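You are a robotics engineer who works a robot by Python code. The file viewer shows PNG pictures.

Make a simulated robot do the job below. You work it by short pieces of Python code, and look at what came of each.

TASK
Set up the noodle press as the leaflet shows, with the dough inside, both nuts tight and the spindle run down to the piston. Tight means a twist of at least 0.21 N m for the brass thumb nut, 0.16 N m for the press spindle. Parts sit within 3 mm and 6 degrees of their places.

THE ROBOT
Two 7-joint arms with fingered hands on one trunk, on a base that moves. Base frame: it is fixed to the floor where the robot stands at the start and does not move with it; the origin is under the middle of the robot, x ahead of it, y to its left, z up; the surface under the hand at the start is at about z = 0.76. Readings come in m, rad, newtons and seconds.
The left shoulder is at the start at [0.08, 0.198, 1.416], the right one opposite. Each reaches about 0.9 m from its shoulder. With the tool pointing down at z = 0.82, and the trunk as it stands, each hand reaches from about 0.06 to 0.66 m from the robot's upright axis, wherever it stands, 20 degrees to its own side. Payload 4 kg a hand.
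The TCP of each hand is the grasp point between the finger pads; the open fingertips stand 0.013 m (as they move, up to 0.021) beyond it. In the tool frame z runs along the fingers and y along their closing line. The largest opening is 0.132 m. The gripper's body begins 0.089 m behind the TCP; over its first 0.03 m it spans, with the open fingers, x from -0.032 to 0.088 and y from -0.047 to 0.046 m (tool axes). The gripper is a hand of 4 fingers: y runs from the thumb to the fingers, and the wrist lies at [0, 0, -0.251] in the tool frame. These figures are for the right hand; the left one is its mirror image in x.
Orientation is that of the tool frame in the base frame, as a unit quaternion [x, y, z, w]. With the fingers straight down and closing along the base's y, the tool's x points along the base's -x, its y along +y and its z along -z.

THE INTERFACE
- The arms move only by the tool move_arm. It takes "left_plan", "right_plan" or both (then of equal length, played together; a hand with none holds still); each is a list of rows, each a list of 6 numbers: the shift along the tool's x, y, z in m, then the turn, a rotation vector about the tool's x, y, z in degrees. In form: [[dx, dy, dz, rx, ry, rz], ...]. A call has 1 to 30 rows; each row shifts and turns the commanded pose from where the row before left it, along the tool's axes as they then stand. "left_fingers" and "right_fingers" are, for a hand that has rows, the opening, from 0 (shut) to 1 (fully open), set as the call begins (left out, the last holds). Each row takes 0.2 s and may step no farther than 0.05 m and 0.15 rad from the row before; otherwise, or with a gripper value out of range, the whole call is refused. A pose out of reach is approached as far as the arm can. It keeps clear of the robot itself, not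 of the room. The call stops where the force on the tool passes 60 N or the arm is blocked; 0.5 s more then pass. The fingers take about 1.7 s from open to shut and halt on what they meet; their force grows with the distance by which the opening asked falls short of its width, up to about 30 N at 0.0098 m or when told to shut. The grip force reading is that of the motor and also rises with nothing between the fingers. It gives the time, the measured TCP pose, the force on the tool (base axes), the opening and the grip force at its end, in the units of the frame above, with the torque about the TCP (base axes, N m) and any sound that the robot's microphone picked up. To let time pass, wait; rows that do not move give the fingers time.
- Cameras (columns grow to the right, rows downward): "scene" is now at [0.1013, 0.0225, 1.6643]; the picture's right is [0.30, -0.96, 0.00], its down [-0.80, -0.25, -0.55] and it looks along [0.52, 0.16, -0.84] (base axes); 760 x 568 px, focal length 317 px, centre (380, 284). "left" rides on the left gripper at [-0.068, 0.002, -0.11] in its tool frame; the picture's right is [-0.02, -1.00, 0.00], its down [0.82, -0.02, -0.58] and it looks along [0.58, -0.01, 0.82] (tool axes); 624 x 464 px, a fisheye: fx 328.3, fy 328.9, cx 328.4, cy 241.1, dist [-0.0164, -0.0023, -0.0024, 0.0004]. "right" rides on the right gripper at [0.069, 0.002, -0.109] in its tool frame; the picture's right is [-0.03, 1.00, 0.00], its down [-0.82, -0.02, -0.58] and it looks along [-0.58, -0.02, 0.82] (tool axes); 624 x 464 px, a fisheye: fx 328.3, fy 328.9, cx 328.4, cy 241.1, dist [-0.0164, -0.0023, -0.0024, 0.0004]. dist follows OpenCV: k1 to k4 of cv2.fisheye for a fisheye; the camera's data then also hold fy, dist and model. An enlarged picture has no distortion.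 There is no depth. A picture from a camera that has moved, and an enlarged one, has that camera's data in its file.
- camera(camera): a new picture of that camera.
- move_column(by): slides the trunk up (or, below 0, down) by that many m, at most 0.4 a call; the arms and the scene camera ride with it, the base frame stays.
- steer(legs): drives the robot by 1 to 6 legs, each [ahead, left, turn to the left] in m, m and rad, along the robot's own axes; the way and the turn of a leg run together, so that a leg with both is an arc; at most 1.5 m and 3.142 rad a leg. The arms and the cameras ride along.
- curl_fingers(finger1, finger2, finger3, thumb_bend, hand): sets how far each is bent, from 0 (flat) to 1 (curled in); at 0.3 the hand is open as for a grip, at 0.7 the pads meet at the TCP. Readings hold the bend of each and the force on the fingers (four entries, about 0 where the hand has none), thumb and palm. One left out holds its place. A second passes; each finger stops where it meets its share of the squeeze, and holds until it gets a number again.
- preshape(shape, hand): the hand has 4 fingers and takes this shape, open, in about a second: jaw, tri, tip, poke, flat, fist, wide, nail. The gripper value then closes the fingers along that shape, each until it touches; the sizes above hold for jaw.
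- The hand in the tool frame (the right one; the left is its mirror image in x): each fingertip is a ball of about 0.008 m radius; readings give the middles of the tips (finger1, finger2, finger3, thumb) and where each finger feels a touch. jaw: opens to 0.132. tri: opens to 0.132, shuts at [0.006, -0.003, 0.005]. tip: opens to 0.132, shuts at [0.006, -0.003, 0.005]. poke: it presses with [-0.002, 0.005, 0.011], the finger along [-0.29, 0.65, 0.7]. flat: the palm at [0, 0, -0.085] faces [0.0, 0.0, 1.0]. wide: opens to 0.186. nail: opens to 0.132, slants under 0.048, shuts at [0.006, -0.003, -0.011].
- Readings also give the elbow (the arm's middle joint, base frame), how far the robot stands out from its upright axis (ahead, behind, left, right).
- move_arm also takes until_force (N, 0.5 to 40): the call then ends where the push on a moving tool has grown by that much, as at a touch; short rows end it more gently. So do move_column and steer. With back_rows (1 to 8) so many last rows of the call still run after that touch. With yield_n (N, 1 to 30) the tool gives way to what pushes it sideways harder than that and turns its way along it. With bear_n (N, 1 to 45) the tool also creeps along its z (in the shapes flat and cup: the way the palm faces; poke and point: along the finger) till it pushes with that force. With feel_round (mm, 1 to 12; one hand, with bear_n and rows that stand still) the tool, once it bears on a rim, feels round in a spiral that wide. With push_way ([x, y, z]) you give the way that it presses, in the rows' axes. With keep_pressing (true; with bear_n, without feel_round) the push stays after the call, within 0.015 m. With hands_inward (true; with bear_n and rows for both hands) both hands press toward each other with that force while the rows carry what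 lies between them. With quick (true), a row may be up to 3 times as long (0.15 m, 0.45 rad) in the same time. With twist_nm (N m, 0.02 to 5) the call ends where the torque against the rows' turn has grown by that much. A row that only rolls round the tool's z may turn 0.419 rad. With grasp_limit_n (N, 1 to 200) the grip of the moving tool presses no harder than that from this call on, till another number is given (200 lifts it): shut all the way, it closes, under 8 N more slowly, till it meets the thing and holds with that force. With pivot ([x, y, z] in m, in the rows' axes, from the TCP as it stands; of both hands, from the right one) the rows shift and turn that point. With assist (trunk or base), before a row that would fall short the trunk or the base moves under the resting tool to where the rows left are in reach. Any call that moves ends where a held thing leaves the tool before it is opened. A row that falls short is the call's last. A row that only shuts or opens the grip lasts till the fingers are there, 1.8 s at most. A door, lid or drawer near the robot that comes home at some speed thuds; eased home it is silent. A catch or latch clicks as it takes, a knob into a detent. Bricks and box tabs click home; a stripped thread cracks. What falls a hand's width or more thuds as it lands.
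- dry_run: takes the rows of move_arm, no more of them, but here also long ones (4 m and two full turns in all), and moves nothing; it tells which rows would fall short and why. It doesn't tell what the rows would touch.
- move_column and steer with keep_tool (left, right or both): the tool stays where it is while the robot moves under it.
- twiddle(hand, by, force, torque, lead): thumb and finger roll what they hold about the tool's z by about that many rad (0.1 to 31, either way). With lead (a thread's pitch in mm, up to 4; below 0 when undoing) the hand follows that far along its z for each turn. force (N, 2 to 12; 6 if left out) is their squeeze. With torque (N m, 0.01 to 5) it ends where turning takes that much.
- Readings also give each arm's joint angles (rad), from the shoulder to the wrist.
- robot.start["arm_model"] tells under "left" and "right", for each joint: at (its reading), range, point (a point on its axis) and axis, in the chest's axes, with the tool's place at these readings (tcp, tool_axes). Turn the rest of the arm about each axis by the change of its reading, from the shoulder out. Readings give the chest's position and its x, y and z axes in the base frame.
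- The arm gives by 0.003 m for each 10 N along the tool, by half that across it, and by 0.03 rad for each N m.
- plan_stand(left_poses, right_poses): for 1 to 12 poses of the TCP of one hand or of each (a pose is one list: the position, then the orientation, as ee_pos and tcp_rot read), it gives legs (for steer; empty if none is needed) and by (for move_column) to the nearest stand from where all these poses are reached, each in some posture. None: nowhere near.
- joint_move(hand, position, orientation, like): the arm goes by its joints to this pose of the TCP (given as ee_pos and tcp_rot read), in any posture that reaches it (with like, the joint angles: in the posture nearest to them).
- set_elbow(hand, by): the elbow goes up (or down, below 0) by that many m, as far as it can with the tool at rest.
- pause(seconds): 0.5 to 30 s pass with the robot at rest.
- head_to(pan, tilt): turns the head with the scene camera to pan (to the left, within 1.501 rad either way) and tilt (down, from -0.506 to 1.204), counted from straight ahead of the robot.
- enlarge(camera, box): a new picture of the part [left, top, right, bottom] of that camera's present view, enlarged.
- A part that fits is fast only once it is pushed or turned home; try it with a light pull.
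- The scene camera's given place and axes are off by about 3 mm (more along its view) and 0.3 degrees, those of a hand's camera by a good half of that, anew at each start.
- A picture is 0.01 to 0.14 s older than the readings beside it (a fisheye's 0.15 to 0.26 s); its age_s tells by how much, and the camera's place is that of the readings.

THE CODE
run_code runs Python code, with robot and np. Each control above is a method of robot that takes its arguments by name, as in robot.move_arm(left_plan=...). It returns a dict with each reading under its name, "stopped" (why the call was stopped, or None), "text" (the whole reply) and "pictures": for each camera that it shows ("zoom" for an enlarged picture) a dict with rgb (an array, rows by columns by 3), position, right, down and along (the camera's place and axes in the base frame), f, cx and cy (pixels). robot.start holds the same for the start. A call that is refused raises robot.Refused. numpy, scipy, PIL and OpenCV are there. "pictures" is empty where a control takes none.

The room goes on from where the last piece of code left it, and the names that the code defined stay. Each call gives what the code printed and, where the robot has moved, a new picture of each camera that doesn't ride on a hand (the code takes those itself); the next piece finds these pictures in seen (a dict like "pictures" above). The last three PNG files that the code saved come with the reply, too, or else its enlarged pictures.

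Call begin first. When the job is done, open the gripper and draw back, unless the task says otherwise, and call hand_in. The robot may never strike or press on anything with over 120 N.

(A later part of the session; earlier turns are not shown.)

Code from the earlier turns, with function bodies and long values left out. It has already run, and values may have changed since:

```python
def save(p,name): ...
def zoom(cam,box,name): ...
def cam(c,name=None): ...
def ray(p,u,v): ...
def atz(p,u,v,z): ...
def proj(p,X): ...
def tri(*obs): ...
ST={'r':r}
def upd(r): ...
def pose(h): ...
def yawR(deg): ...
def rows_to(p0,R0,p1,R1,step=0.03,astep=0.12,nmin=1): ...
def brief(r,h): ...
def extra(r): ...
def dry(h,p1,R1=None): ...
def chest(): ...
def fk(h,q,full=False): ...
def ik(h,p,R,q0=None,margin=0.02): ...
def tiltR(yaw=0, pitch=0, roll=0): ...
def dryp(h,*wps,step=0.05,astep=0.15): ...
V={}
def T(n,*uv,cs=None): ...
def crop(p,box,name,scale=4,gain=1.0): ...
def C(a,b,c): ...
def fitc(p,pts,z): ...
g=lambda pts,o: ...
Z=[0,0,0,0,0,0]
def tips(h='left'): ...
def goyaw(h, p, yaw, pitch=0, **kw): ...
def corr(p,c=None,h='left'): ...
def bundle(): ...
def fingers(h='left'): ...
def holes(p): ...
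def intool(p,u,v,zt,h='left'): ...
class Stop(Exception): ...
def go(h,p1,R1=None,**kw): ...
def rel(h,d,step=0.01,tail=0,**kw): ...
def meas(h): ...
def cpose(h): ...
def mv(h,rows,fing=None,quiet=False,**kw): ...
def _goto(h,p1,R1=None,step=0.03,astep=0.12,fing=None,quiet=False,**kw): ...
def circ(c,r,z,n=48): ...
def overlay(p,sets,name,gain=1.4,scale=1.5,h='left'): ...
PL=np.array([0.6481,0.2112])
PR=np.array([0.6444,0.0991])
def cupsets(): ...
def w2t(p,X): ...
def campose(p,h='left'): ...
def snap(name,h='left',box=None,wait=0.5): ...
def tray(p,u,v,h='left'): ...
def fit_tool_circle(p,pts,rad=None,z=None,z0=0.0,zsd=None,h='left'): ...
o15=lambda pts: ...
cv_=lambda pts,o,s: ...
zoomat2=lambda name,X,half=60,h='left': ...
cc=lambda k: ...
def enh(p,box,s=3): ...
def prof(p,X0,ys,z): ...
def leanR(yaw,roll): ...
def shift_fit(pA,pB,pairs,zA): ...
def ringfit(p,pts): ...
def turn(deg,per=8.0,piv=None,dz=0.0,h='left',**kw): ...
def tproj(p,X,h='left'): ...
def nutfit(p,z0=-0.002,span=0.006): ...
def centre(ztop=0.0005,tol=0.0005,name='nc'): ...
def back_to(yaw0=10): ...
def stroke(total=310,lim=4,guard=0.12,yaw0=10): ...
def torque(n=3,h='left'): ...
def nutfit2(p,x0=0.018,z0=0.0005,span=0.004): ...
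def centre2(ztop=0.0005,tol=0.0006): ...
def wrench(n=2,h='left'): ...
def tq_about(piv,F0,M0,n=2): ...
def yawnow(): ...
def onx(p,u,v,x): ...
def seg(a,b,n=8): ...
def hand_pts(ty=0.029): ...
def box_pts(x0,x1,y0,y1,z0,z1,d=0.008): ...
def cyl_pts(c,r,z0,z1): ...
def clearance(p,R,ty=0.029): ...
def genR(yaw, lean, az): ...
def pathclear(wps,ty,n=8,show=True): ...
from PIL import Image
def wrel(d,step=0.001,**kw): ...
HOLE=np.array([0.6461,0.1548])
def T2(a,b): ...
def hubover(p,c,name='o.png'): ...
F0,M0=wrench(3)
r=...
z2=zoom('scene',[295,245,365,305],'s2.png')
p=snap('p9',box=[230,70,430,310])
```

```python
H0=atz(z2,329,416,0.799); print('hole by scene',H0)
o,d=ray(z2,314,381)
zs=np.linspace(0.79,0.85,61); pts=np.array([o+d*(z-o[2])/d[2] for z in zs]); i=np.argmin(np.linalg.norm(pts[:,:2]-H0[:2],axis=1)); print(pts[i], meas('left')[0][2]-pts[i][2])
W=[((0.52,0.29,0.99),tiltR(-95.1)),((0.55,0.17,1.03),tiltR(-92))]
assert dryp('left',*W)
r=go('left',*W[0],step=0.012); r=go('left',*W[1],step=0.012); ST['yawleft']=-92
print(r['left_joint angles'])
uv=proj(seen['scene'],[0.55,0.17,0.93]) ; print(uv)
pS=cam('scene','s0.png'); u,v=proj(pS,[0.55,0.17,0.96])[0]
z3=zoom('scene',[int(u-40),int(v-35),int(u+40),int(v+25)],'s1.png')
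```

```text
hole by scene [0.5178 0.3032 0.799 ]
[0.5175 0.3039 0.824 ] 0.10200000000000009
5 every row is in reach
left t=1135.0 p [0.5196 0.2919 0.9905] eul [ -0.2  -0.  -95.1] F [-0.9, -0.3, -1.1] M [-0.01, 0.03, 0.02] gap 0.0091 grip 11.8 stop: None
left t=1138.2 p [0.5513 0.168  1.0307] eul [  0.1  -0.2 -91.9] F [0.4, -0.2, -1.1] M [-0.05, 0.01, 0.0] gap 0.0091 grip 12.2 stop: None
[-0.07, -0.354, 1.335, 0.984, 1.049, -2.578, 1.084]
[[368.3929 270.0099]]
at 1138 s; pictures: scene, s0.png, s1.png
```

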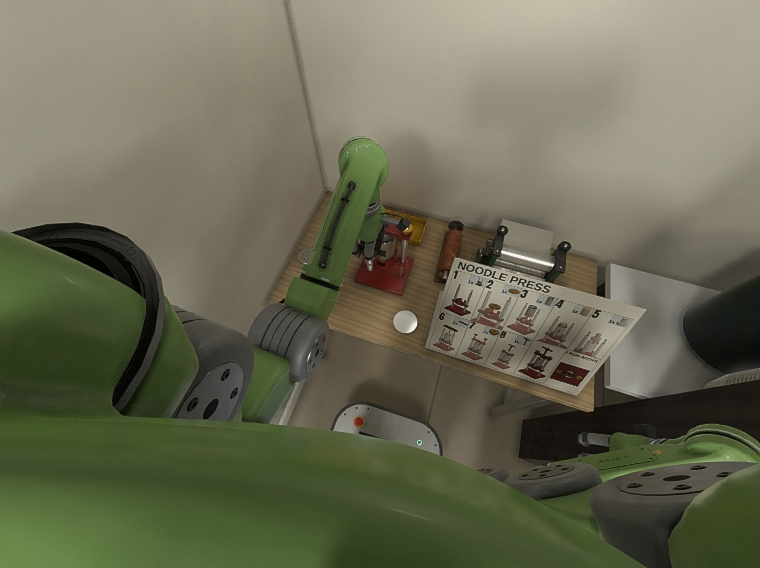

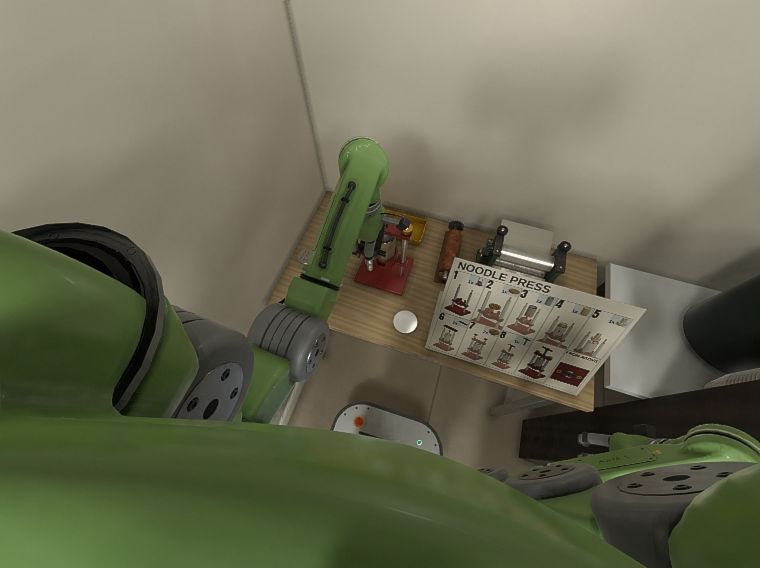

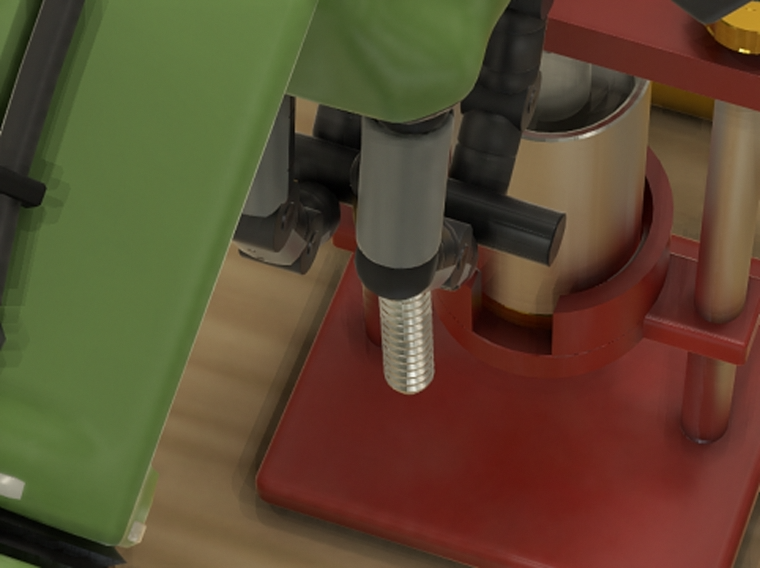

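```python
TP={}
def tipshot(name):
    upd(robot.pause(seconds=0.6))
    P,R=meas('left'); pS=cam('scene','tmp0.png'); u,v=proj(pS,P+R.apply([0,0,0.095]))[0]
    z=zoom('scene',[int(u-24),int(v-18),int(u+24),int(v+18)],name+'.png'); z['tcp']=(P,R); TP[name]=z
    print(name,P,'pred',proj(z,P+R.apply([0,0,0.102])),ST['r']['chest position']); return z
r=turn(90,per=12); tipshot('t180')
r=turn(-90,per=12); tipshot('t90')
r=turn(-90,per=12); tipshot('t0'); ST['yawleft']=-2
import os
ims=[np.asarray(TP[k]['rgb']) for k in ('t180','t90','t0')]
for k in ('t180','t90','t0'): Image.fromarray(np.asarray(TP[k]['rgb'])).save(k+'.png')
```

```text
left t=1140.3 p [0.549  0.1696 1.03  ] eul [  0.1   0.  178.1] F [0.0, -0.2, -1.6] M [0.02, 0.01, 0.0] gap 0.0091 grip 12.3 stop: None
t180 [0.5491 0.1697 1.0303] pred [[386.5856 318.0922]] [0.0758, -0.0004, 1.4213]
left t=1142.9 p [0.5512 0.1711 1.0314] eul [  0.1  -0.1 -92.1] F [-0.2, -1.2, -1.9] M [-0.02, 0.01, -0.02] gap 0.0091 grip 12.1 stop: None
t90 [0.5501 0.1692 1.0304] pred [[389.8737 310.4857]] [0.0756, -0.0013, 1.4208]
left t=1145.4 p [0.5511 0.1699 1.0307] eul [ 0.1  0.1 -1.8] F [-1.1, -0.4, -1.2] M [0.0, -0.03, 0.02] gap 0.0091 grip 11.8 stop: None
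t0 [0.551  0.17   1.0306] pred [[384.8366 315.3385]] [0.0737, -0.0016, 1.4182]
at 1146 s; pictures: scene, t180.png, t90.png, t0.png
```

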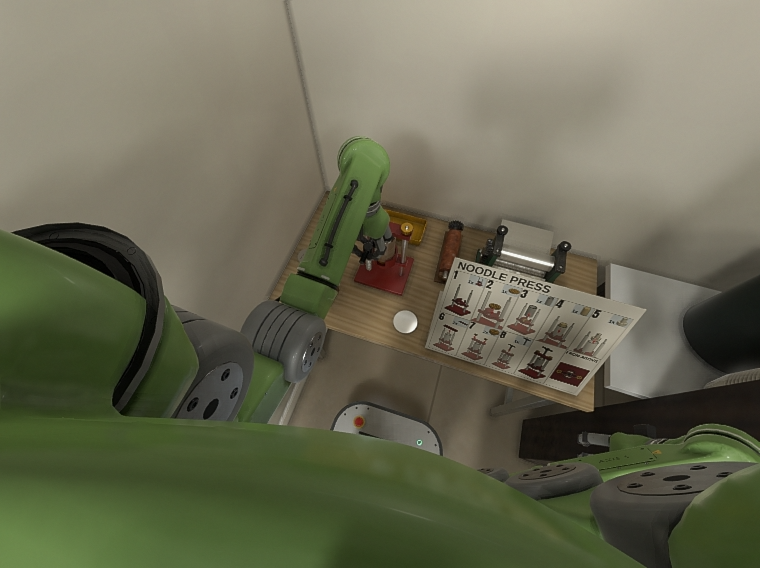

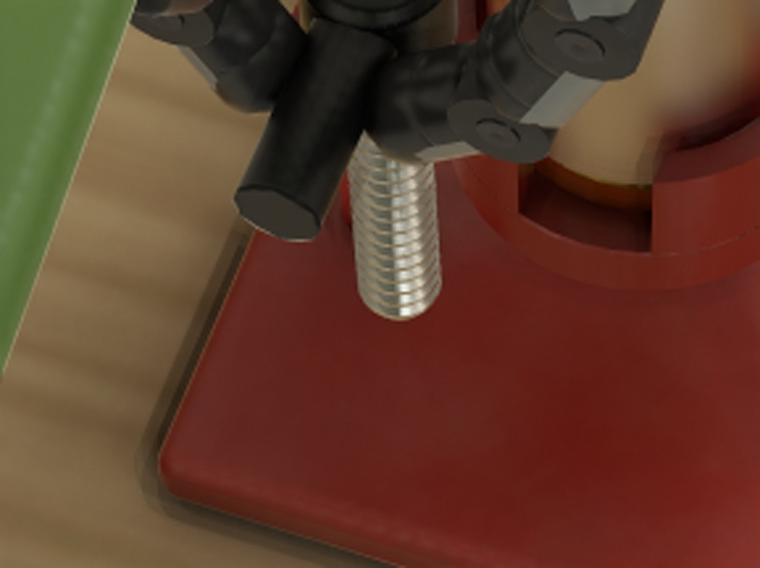

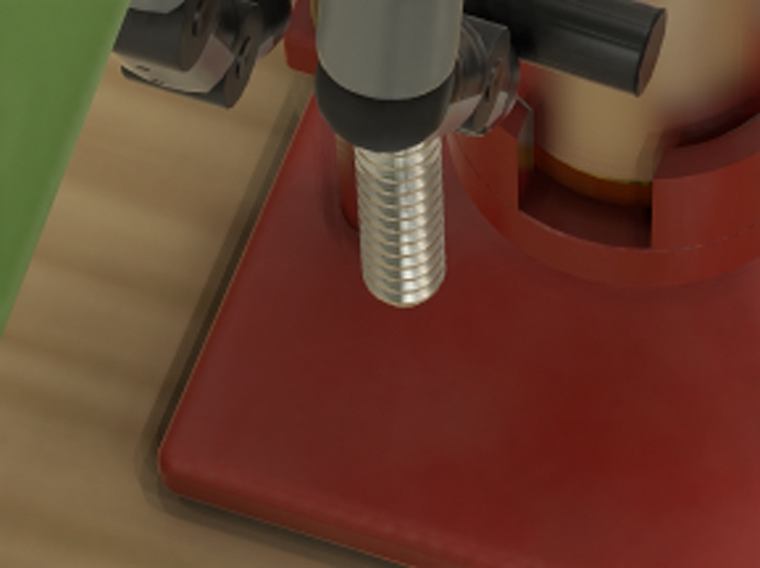

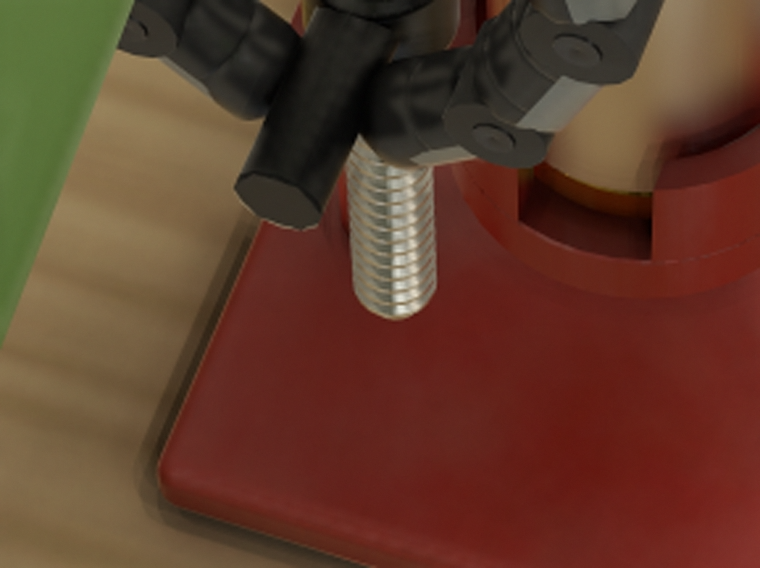

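```python
W=[((0.58,0.16,1.08),tiltR(-2)),((0.605,0.155,1.118),tiltR(-2)),(np.r_[HOLE,1.118],tiltR(-2))]
assert dryp('left',*W)
for w in W: r=go('left',*w,step=0.01)
print(r['left_joint angles'])
z=tipshot('t1')
p=snap('q0',box=[230,40,430,280])
print(proj(z,np.r_[HOLE,1.002]))
```

```text
4 every row is in reach
left t=1147.6 p [0.5818 0.1593 1.0794] eul [ 0.1  0.1 -2.1] F [-0.4, 0.4, -1.6] M [0.04, 0.0, 0.0] gap 0.0091 grip 11.8 stop: None
left t=1149.0 p [0.6048 0.1554 1.1168] eul [ 0.1  0.2 -2.1] F [-0.1, -0.1, -1.7] M [0.0, -0.02, -0.02] gap 0.0091 grip 11.8 stop: None
left t=1150.6 p [0.6455 0.1549 1.1174] eul [-0.1 -0.3 -2.1] F [0.6, -0.4, -1.8] M [-0.03, 0.01, -0.01] gap 0.0091 grip 11.7 stop: None
[-0.086, 0.159, 1.422, 0.368, 1.007, -2.525, 2.625]
t1 [0.6451 0.1549 1.1171] pred [[389.6163 325.4017]] [0.0746, -0.0014, 1.4192]
[[388.6709 373.5726]]
at 1152 s; pictures: scene, tmp0.png, t1.png, q0.png
```

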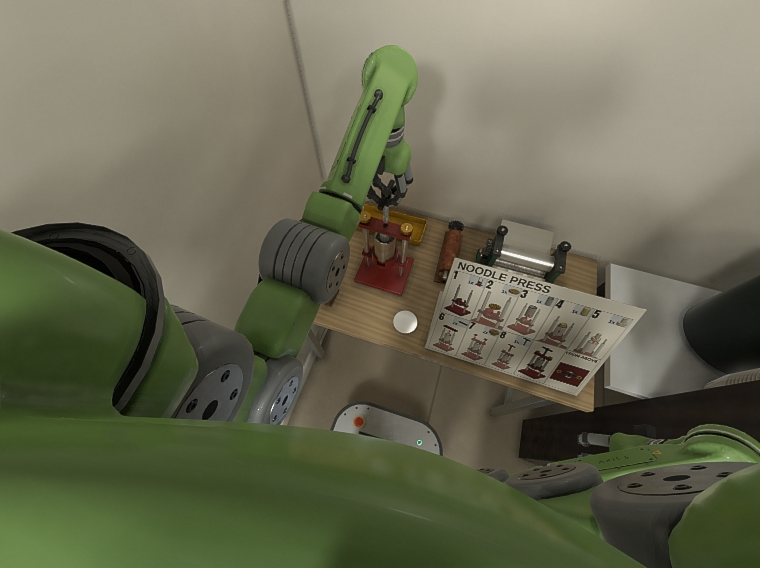

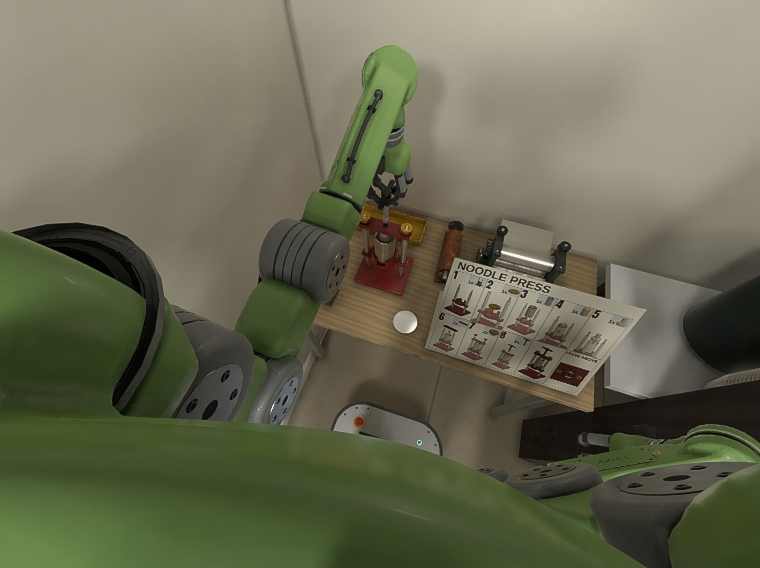

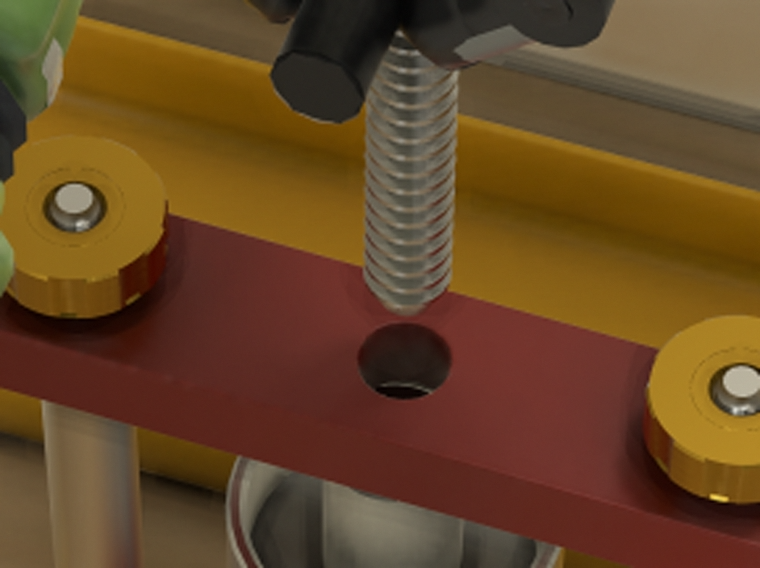

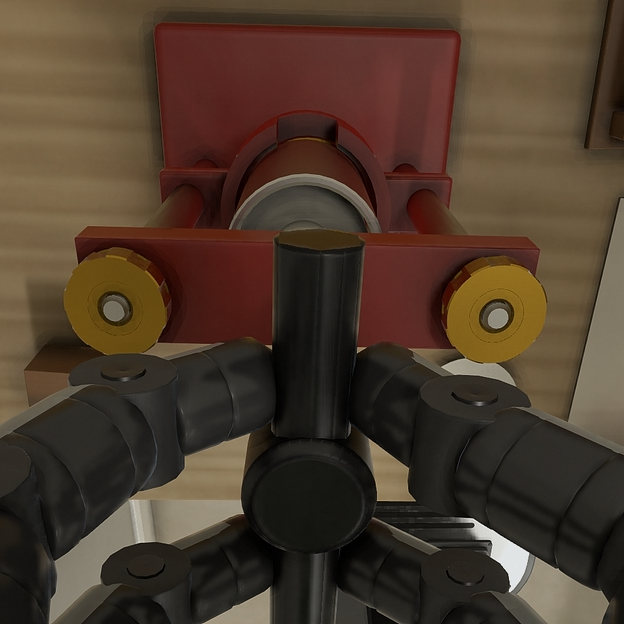

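```python
p=V['q0']
for dz in (-0.002,0,0.002):
    zt=p['tcp'][0][2]-1.0198+dz
    a=intool(p,114.5,308,zt);b=intool(p,497.5,318,zt);print(zt,(a+b)/2,np.linalg.norm(a-b))
print(np.linalg.norm(np.array(PL)[:2]-np.array(PR)[:2]))
P,R=p['tcp'];print(R.inv().apply([0,0,-1]))
print('hub',intool(p,308,499,-0.004))
```

```text
0.09578419937908733 [-0.0017  0.0006  0.0958] 0.11057857523682614
0.09778419937908733 [-0.001   0.0006  0.0978] 0.11164301824104621
0.09978419937908733 [-0.0003  0.0006  0.0998] 0.11270746124526626
0.11216104493093848
[0.0069 0.0025 1.    ]
hub [-0.0016  0.0005 -0.004 ]
at 1152 s; pictures: none, as the robot has not moved
```

```python
F0,M0=wrench(3);print(F0,M0)
r=rel('left',[0,0,0.010],0.003,until_force=3)
z=tipshot('t2')
if not r['stopped']:
    r=rel('left',[0,0,0.018],0.001,until_force=3)
print(wrench(3)[0]-F0)
z=tipshot('t3')
```

```text
[-0.1     0.0333 -1.5   ] [-0.0033 -0.0033  0.    ]
left t=1154.8 p [0.6447 0.1545 1.1064] eul [-0.1 -0.2 -2.2] F [0.4, 0.6, -1.9] M [0.01, -0.01, 0.03] gap 0.0091 grip 11.7 stop: None
t2 [0.6447 0.1545 1.1066] pred [[389.8482 323.4249]] [0.0752, -0.0004, 1.4205]
left t=1157.6 p [0.6464 0.1552 1.1013] eul [ 0.  -0.3 -2.2] F [-1.0, -1.6, -1.7] M [0.01, 0.02, 0.02] gap 0.0092 grip 11.7 stop: stopped in row 8 (left hand): the force on the tool changed by as much as was asked; the commanded pose now lies on the row's line, as far along as the tool got
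   > stopped in row 8 (left hand): the force on the tool changed by as much as was asked; the commanded pose now lies on the row's line, as far along as the tool got
[-1.     -1.2667 -0.3333]
t3 [0.6464 0.1552 1.1012] pred [[387.1246 316.9194]] [0.0749, -0.0007, 1.4205]
at 1160 s; pictures: scene, t2.png, tmp0.png, t3.png
```

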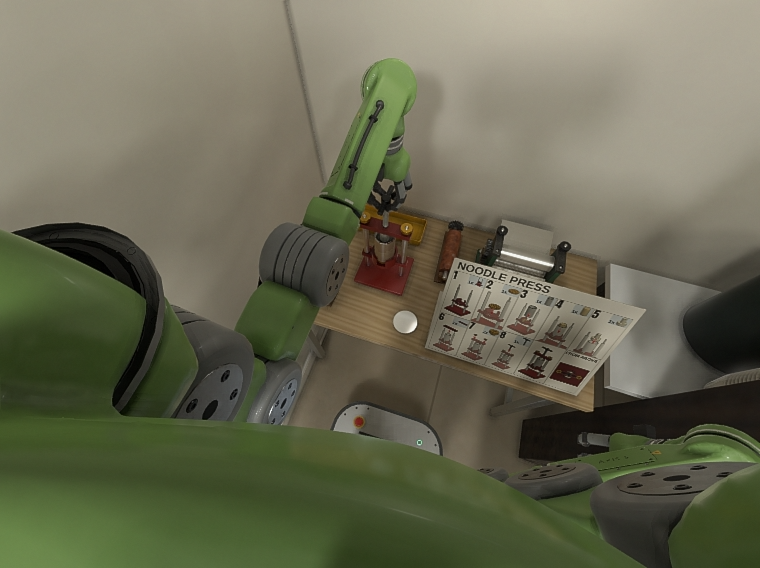

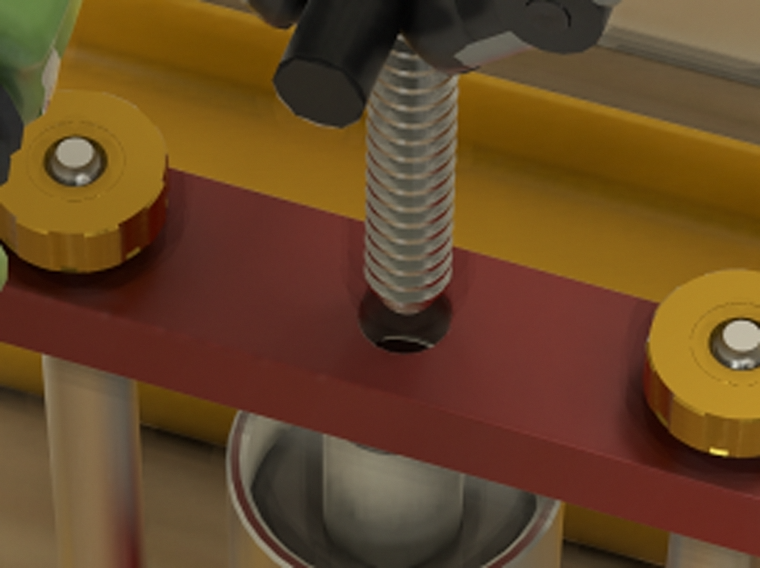

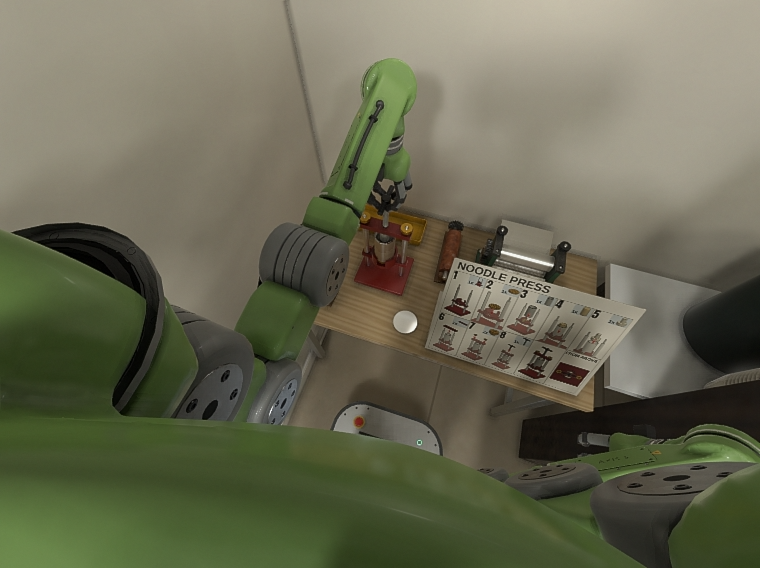

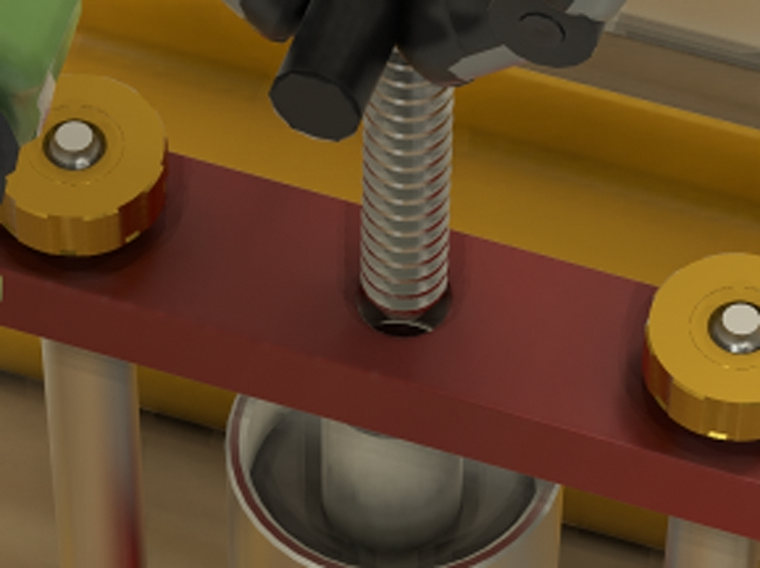

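```python
r=wrel([-0.0013,-0.0008,0],0.001,tail=1)
print(wrench(3)[0]-F0)
r=rel('left',[0,0,0.012],0.001,until_force=3)
print(wrench(3)[0]-F0)
z=tipshot('t4')
```

```text
left t=1160.6 p [0.6462 0.1551 1.1012] eul [-0.1 -0.2 -1.9] F [2.8, -0.3, -0.3] M [-0.02, -0.04, 0.0] gap 0.0092 grip 11.8 stop: None
[ 2.5333 -0.0333  0.8333]
left t=1163.7 p [0.646  0.1551 1.101 ] eul [-0.1 -0.2 -1.9] F [3.2, 0.6, -0.1] M [0.0, -0.02, 0.07] gap 0.0096 grip 12.4 stop: stopped in row 4 (left hand): the force on the tool changed by as much as was asked; the commanded pose now lies on the row's line, as far along as the tool got
   > stopped in row 4 (left hand): the force on the tool changed by as much as was asked; the commanded pose now lies on the row's line, as far along as the tool got
[ 4.     -0.3333  1.4   ]
t4 [0.646 0.155 1.101] pred [[387.8485 323.492 ]] [0.0764, -0.0001, 1.4196]
at 1166 s; pictures: scene, tmp0.png, t4.png
```

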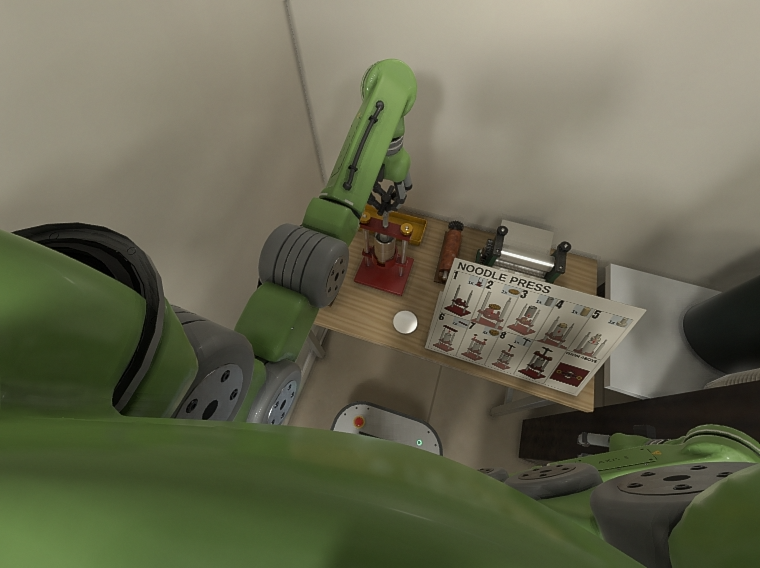

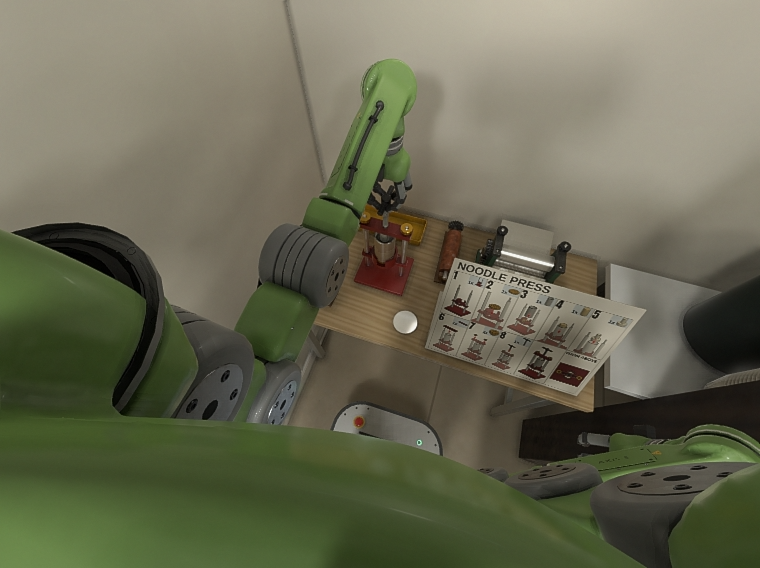

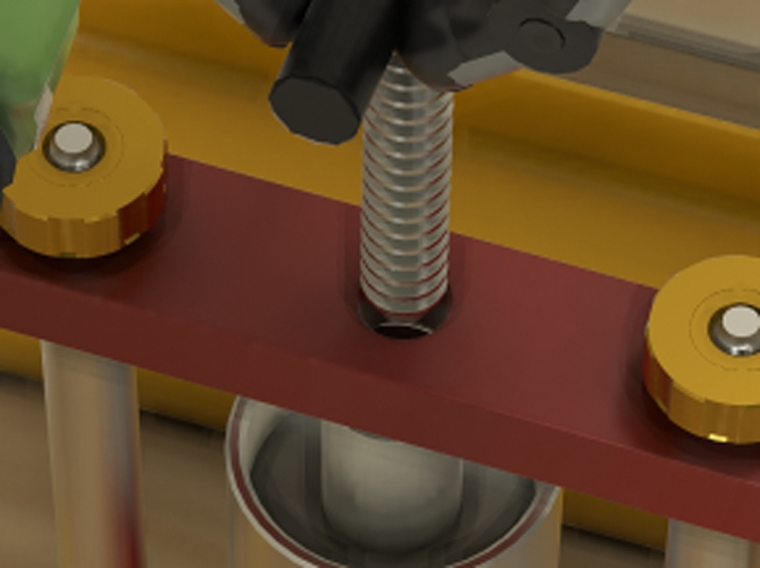

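```python
r=wrel([0.0008,0,0],0.001,tail=1)
print(wrench(3)[0]-F0)
z0=meas('left')[0][2]
for i in range(3):
    r=turn(60,per=8,bear_n=2.5,twist_nm=0.12)
    F,M=wrench(2); print('dz %.4f'%(meas('left')[0][2]-z0),F-F0,M-M0)
    if r['stopped']: break
z=tipshot('t5')
```

```text
left t=1166.6 p [0.646 0.155 1.101] eul [-0.1 -0.2 -1.9] F [3.5, 0.6, 0.0] M [-0.01, -0.06, 0.01] gap 0.0096 grip 11.7 stop: None
[3.7333 0.3    1.0333]
left t=1170.4 p [0.6452 0.1555 1.1005] eul [  0.3  -0.2 -61.8] F [3.1, 1.4, 0.7] M [-0.02, -0.06, 0.01] gap 0.0096 grip 11.7 stop: None
dz -0.0005 [3.45   2.4667 1.8   ] [-0.0117 -0.0317  0.025 ]
left t=1173.7 p [0.6469 0.1563 1.0991] eul [   0.3   -0.2 -121.7] F [5.9, 3.9, 0.4] M [0.04, -0.03, 0.03] gap 0.0097 grip 12.0 stop: None
dz -0.0019 [6.     2.8667 2.45  ] [-0.0117  0.0033  0.05  ]
left t=1176.9 p [0.6466 0.1552 1.098 ] eul [  0.1   0.1 177.9] F [9.2, 0.8, 0.7] M [0.02, -0.05, 0.03] gap 0.0101 grip 12.0 stop: None
dz -0.0030 [9.75   1.4167 3.15  ] [ 0.0283 -0.0117  0.015 ]
t5 [0.6464 0.1552 1.098 ] pred [[385.6749 320.7618]] [0.0781, -0.0017, 1.4191]
at 1179 s; pictures: scene, tmp0.png, t5.png
```

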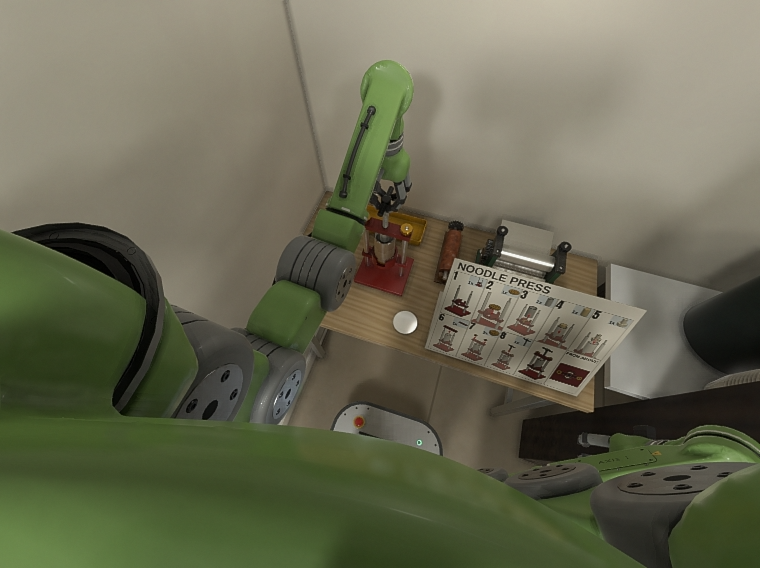

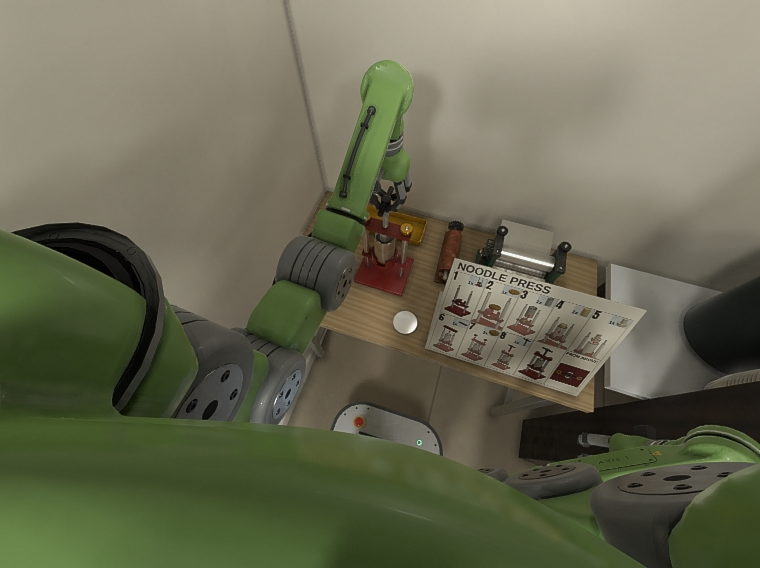

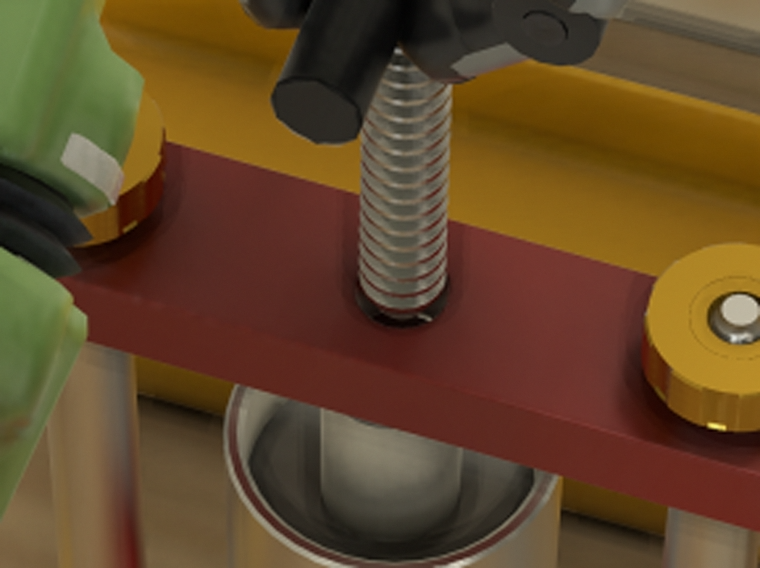

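```python
def relax(tol=2.0,k=0.0002,n=5):
    for i in range(n):
        F,M=wrench(2); F=F-F0
        print('   side',F,'M',M-M0,meas('left')[0])
        if np.linalg.norm(F[:2])<tol: return F
        d=np.r_[F[:2]*k,0]; L=np.linalg.norm(d); d=d/L*np.clip(L,0.0007,0.002)
        wrel(d,0.002,tail=1,quiet=True)
    return F
relax()
p=snap('q1',box=[230,40,430,280])
```

```text
side [9.85   1.1167 2.85  ] M [ 0.0133 -0.0167  0.045 ] [0.6464 0.1552 1.0981]
   side [5.3    0.4167 0.75  ] M [-0.0067  0.0033  0.055 ] [0.6468 0.1552 1.0982]
   side [ 1.75   -0.0833  3.05  ] M [0.0233 0.0183 0.025 ] [0.6471 0.1553 1.098 ]
at 1184 s; pictures: scene, q1.png
```

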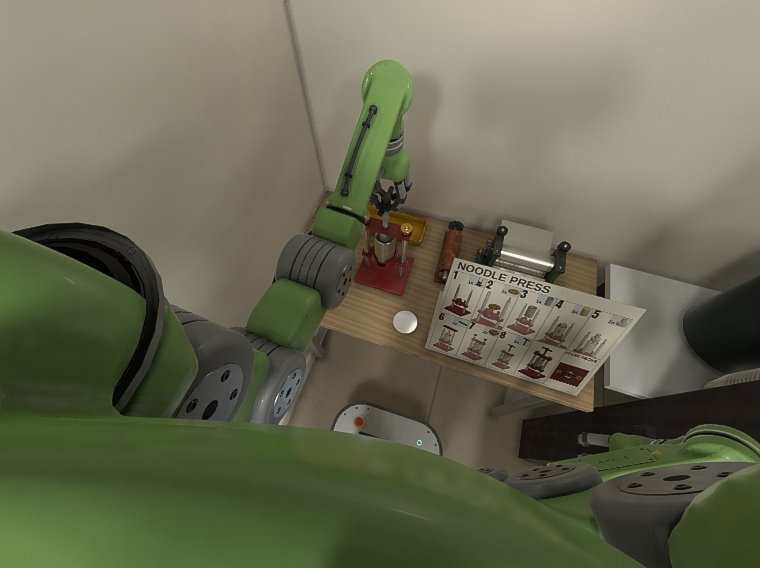

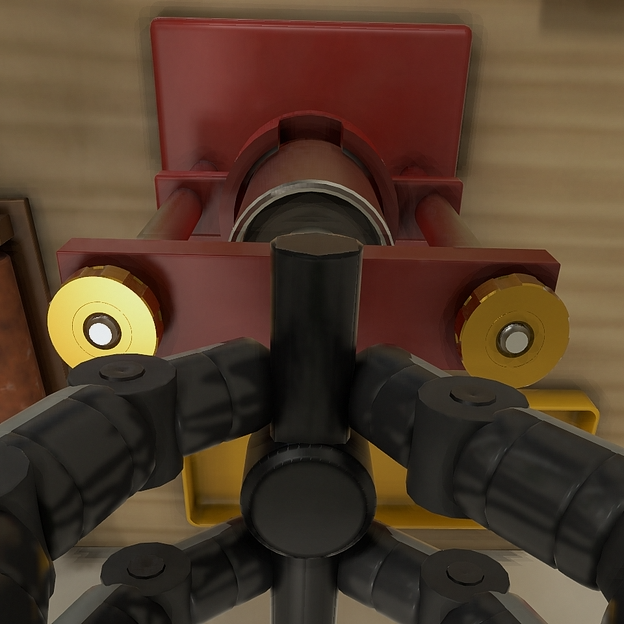

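```python
def spin(total,piece=45,guard=0.12,bear=1.5):
    done=0
    while done<total-1:
        d=min(piece,total-done)
        r=turn(d,per=7.5,bear_n=bear,twist_nm=guard,quiet=True); done+=d
        print('yaw %.1f z %.4f'%(yawnow(),meas('left')[0][2]),r['left_joint angles'][5:],r['stopped'])
        F=relax(tol=3.0)
        if r['stopped']: break
    return r
r=spin(135)
print(fingers())
z=tipshot('t6')
```

```text
yaw 133.1 z 1.0977 [-2.882, -0.988] None
   side [-0.8    -0.5333  0.45  ] M [0.0033 0.0033 0.01  ] [0.6468 0.1553 1.0977]
yaw 87.6 z 1.0968 [-2.88, -1.782] None
   side [-2.55   -2.0333  0.55  ] M [0.0183 0.0183 0.045 ] [0.6468 0.1533 1.0968]
   side [-0.65   -1.0333 -0.1   ] M [-0.0017  0.0083  0.005 ] [0.6466 0.1532 1.0968]
yaw 42.7 z 1.0958 [-2.882, -2.566] None
   side [-4.15   -0.8333  1.55  ] M [-0.0117  0.0183  0.015 ] [0.6443 0.154  1.0959]
   side [-1.1    -0.5333  1.    ] M [-0.0167 -0.0017 -0.015 ] [0.6441 0.154  1.0959]
 forces [11.0, 11.0, 10.8, 0.1, 10.6, 0.0] bend [0.68, 0.68, 0.68, 0.67] tips [[-0.0182, 0.0112, 0.0054], [0.018, 0.0115, 0.0049], [0.019, -0.0111, 0.0052], [-0.0197, -0.0123, 0.0051]] touch [[-0.0177, 0.0068, 0.0032], [0.0178, 0.007, 0.0043], [0.0177, -0.0056, 0.0042], [-0.0192, -0.0073, 0.0024]]
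None
t6 [0.6441 0.154  1.0959] pred [[387.4672 322.4009]] [0.0746, -0.0013, 1.4192]
at 1197 s; pictures: scene, tmp0.png, t6.png
```

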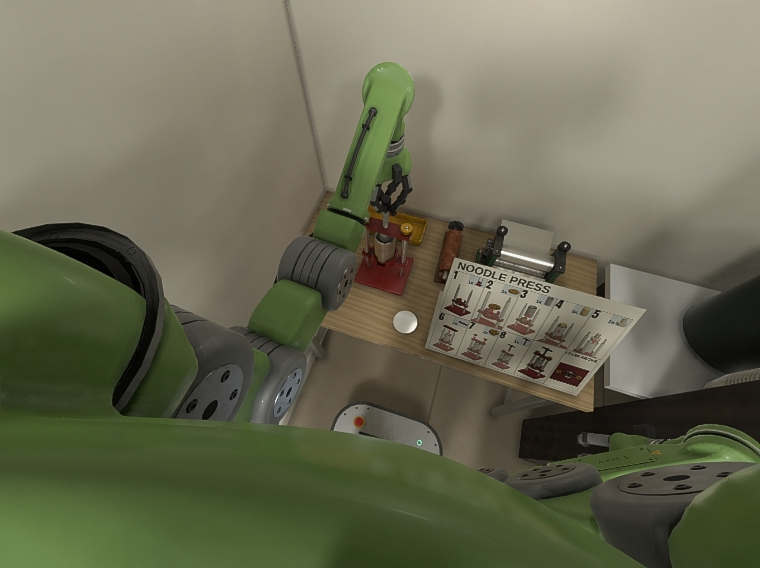

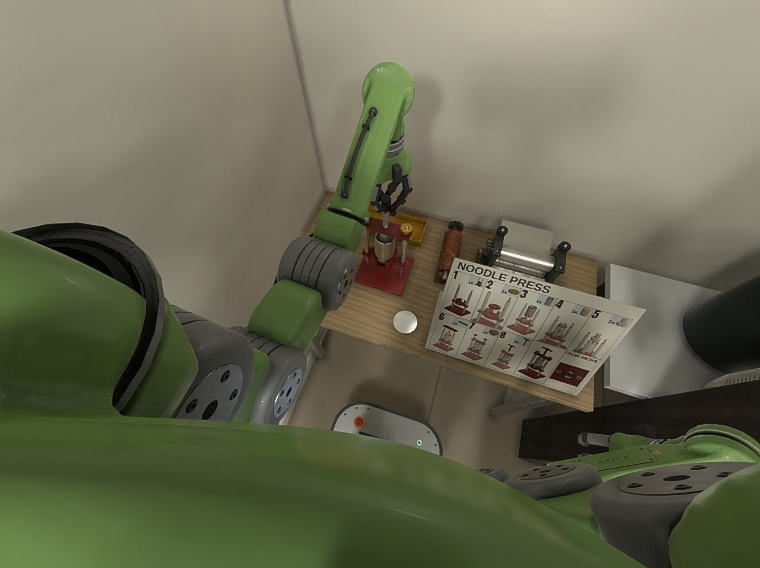

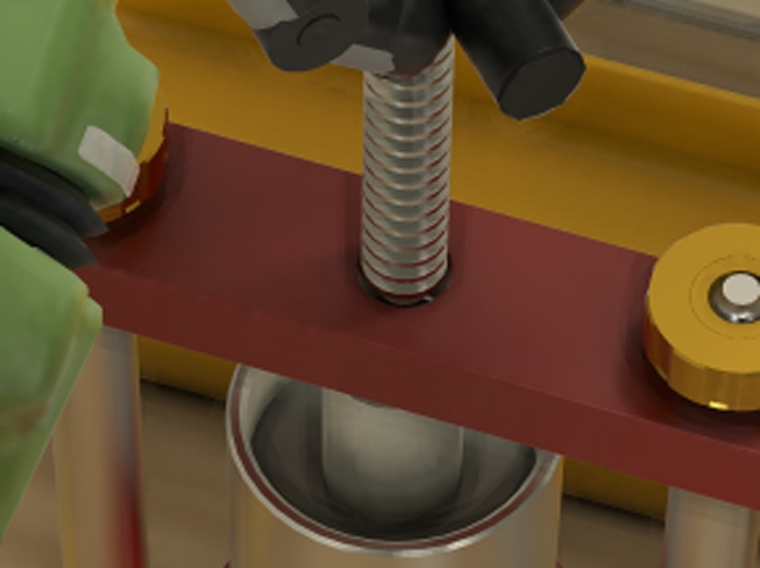

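```python
zb=meas('left')[0][2]
r=rel('left',[0,0,-0.003],0.0007,until_force=4)
F,M=wrench(3);print(F-F0,meas('left')[0][2]-zb); print(fingers())
```

```text
left t=1198.0 p [0.6441 0.154  1.0959] eul [ 0.1 -0.  42.9] F [-1.1, -1.6, -2.3] M [-0.02, -0.01, 0.01] gap 0.0096 grip 12.3 stop: stopped in row 5 (left hand): the force on the tool changed by as much as was asked; the commanded pose now lies on the row's line, as far along as the tool got
   > stopped in row 5 (left hand): the force on the tool changed by as much as was asked; the commanded pose now lies on the row's line, as far along as the tool got
[-0.8333 -0.9     0.1667] 0.0
 forces [11.0, 10.9, 10.9, 0.1, 10.4, 0.0] bend [0.68, 0.68, 0.68, 0.67] tips [[-0.0182, 0.0112, 0.0054], [0.018, 0.0115, 0.0049], [0.019, -0.0111, 0.0052], [-0.0197, -0.0123, 0.0051]] touch [[-0.0188, 0.0068, 0.0043], [0.0176, 0.0062, 0.0046], [0.0187, -0.0062, 0.0043], [-0.0185, -0.0069, 0.0025]]
None
at 1200 s; pictures: scene
```

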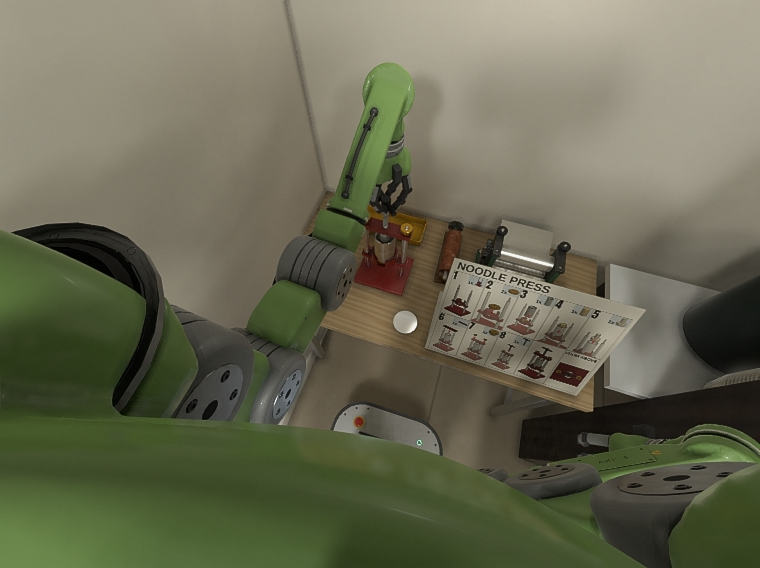

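```python
p=snap('q2',box=[250,150,410,310]); hubover(p,[0,0,-0.004],'o1.png')
r=mv('left',[Z]*4,0.14)
p=snap('q3',box=[250,150,410,310]); hubover(p,[0,0,-0.004])
FE,ME=wrench(4);print(FE,ME,fingers())
z=tipshot('t7')
```

```text
left t=1202.1 p [0.6443 0.1543 1.0963] eul [ 0.1 -0.  42.9] F [0.2, -0.5, -0.3] M [-0.02, -0.01, 0.04] gap 0.0179 grip 0.1 stop: None
 forces [0.0, 0.0, 0.0, 0.0, 0.0, 0.0] bend [0.65, 0.64, 0.64, 0.64] tips [[-0.0176, 0.0164, 0.0048], [0.0176, 0.017, 0.0063], [0.0183, -0.0169, 0.0062], [-0.0194, -0.017, 0.0052]] touch None
[0.2   0.    0.125] [ 0.01  -0.005 -0.01 ] None
t7 [0.6456 0.1524 1.0972] pred [[383.7097 315.4682]] [0.0755, -0.0007, 1.4211]
at 1206 s; pictures: scene, o.png, tmp0.png, t7.png
```

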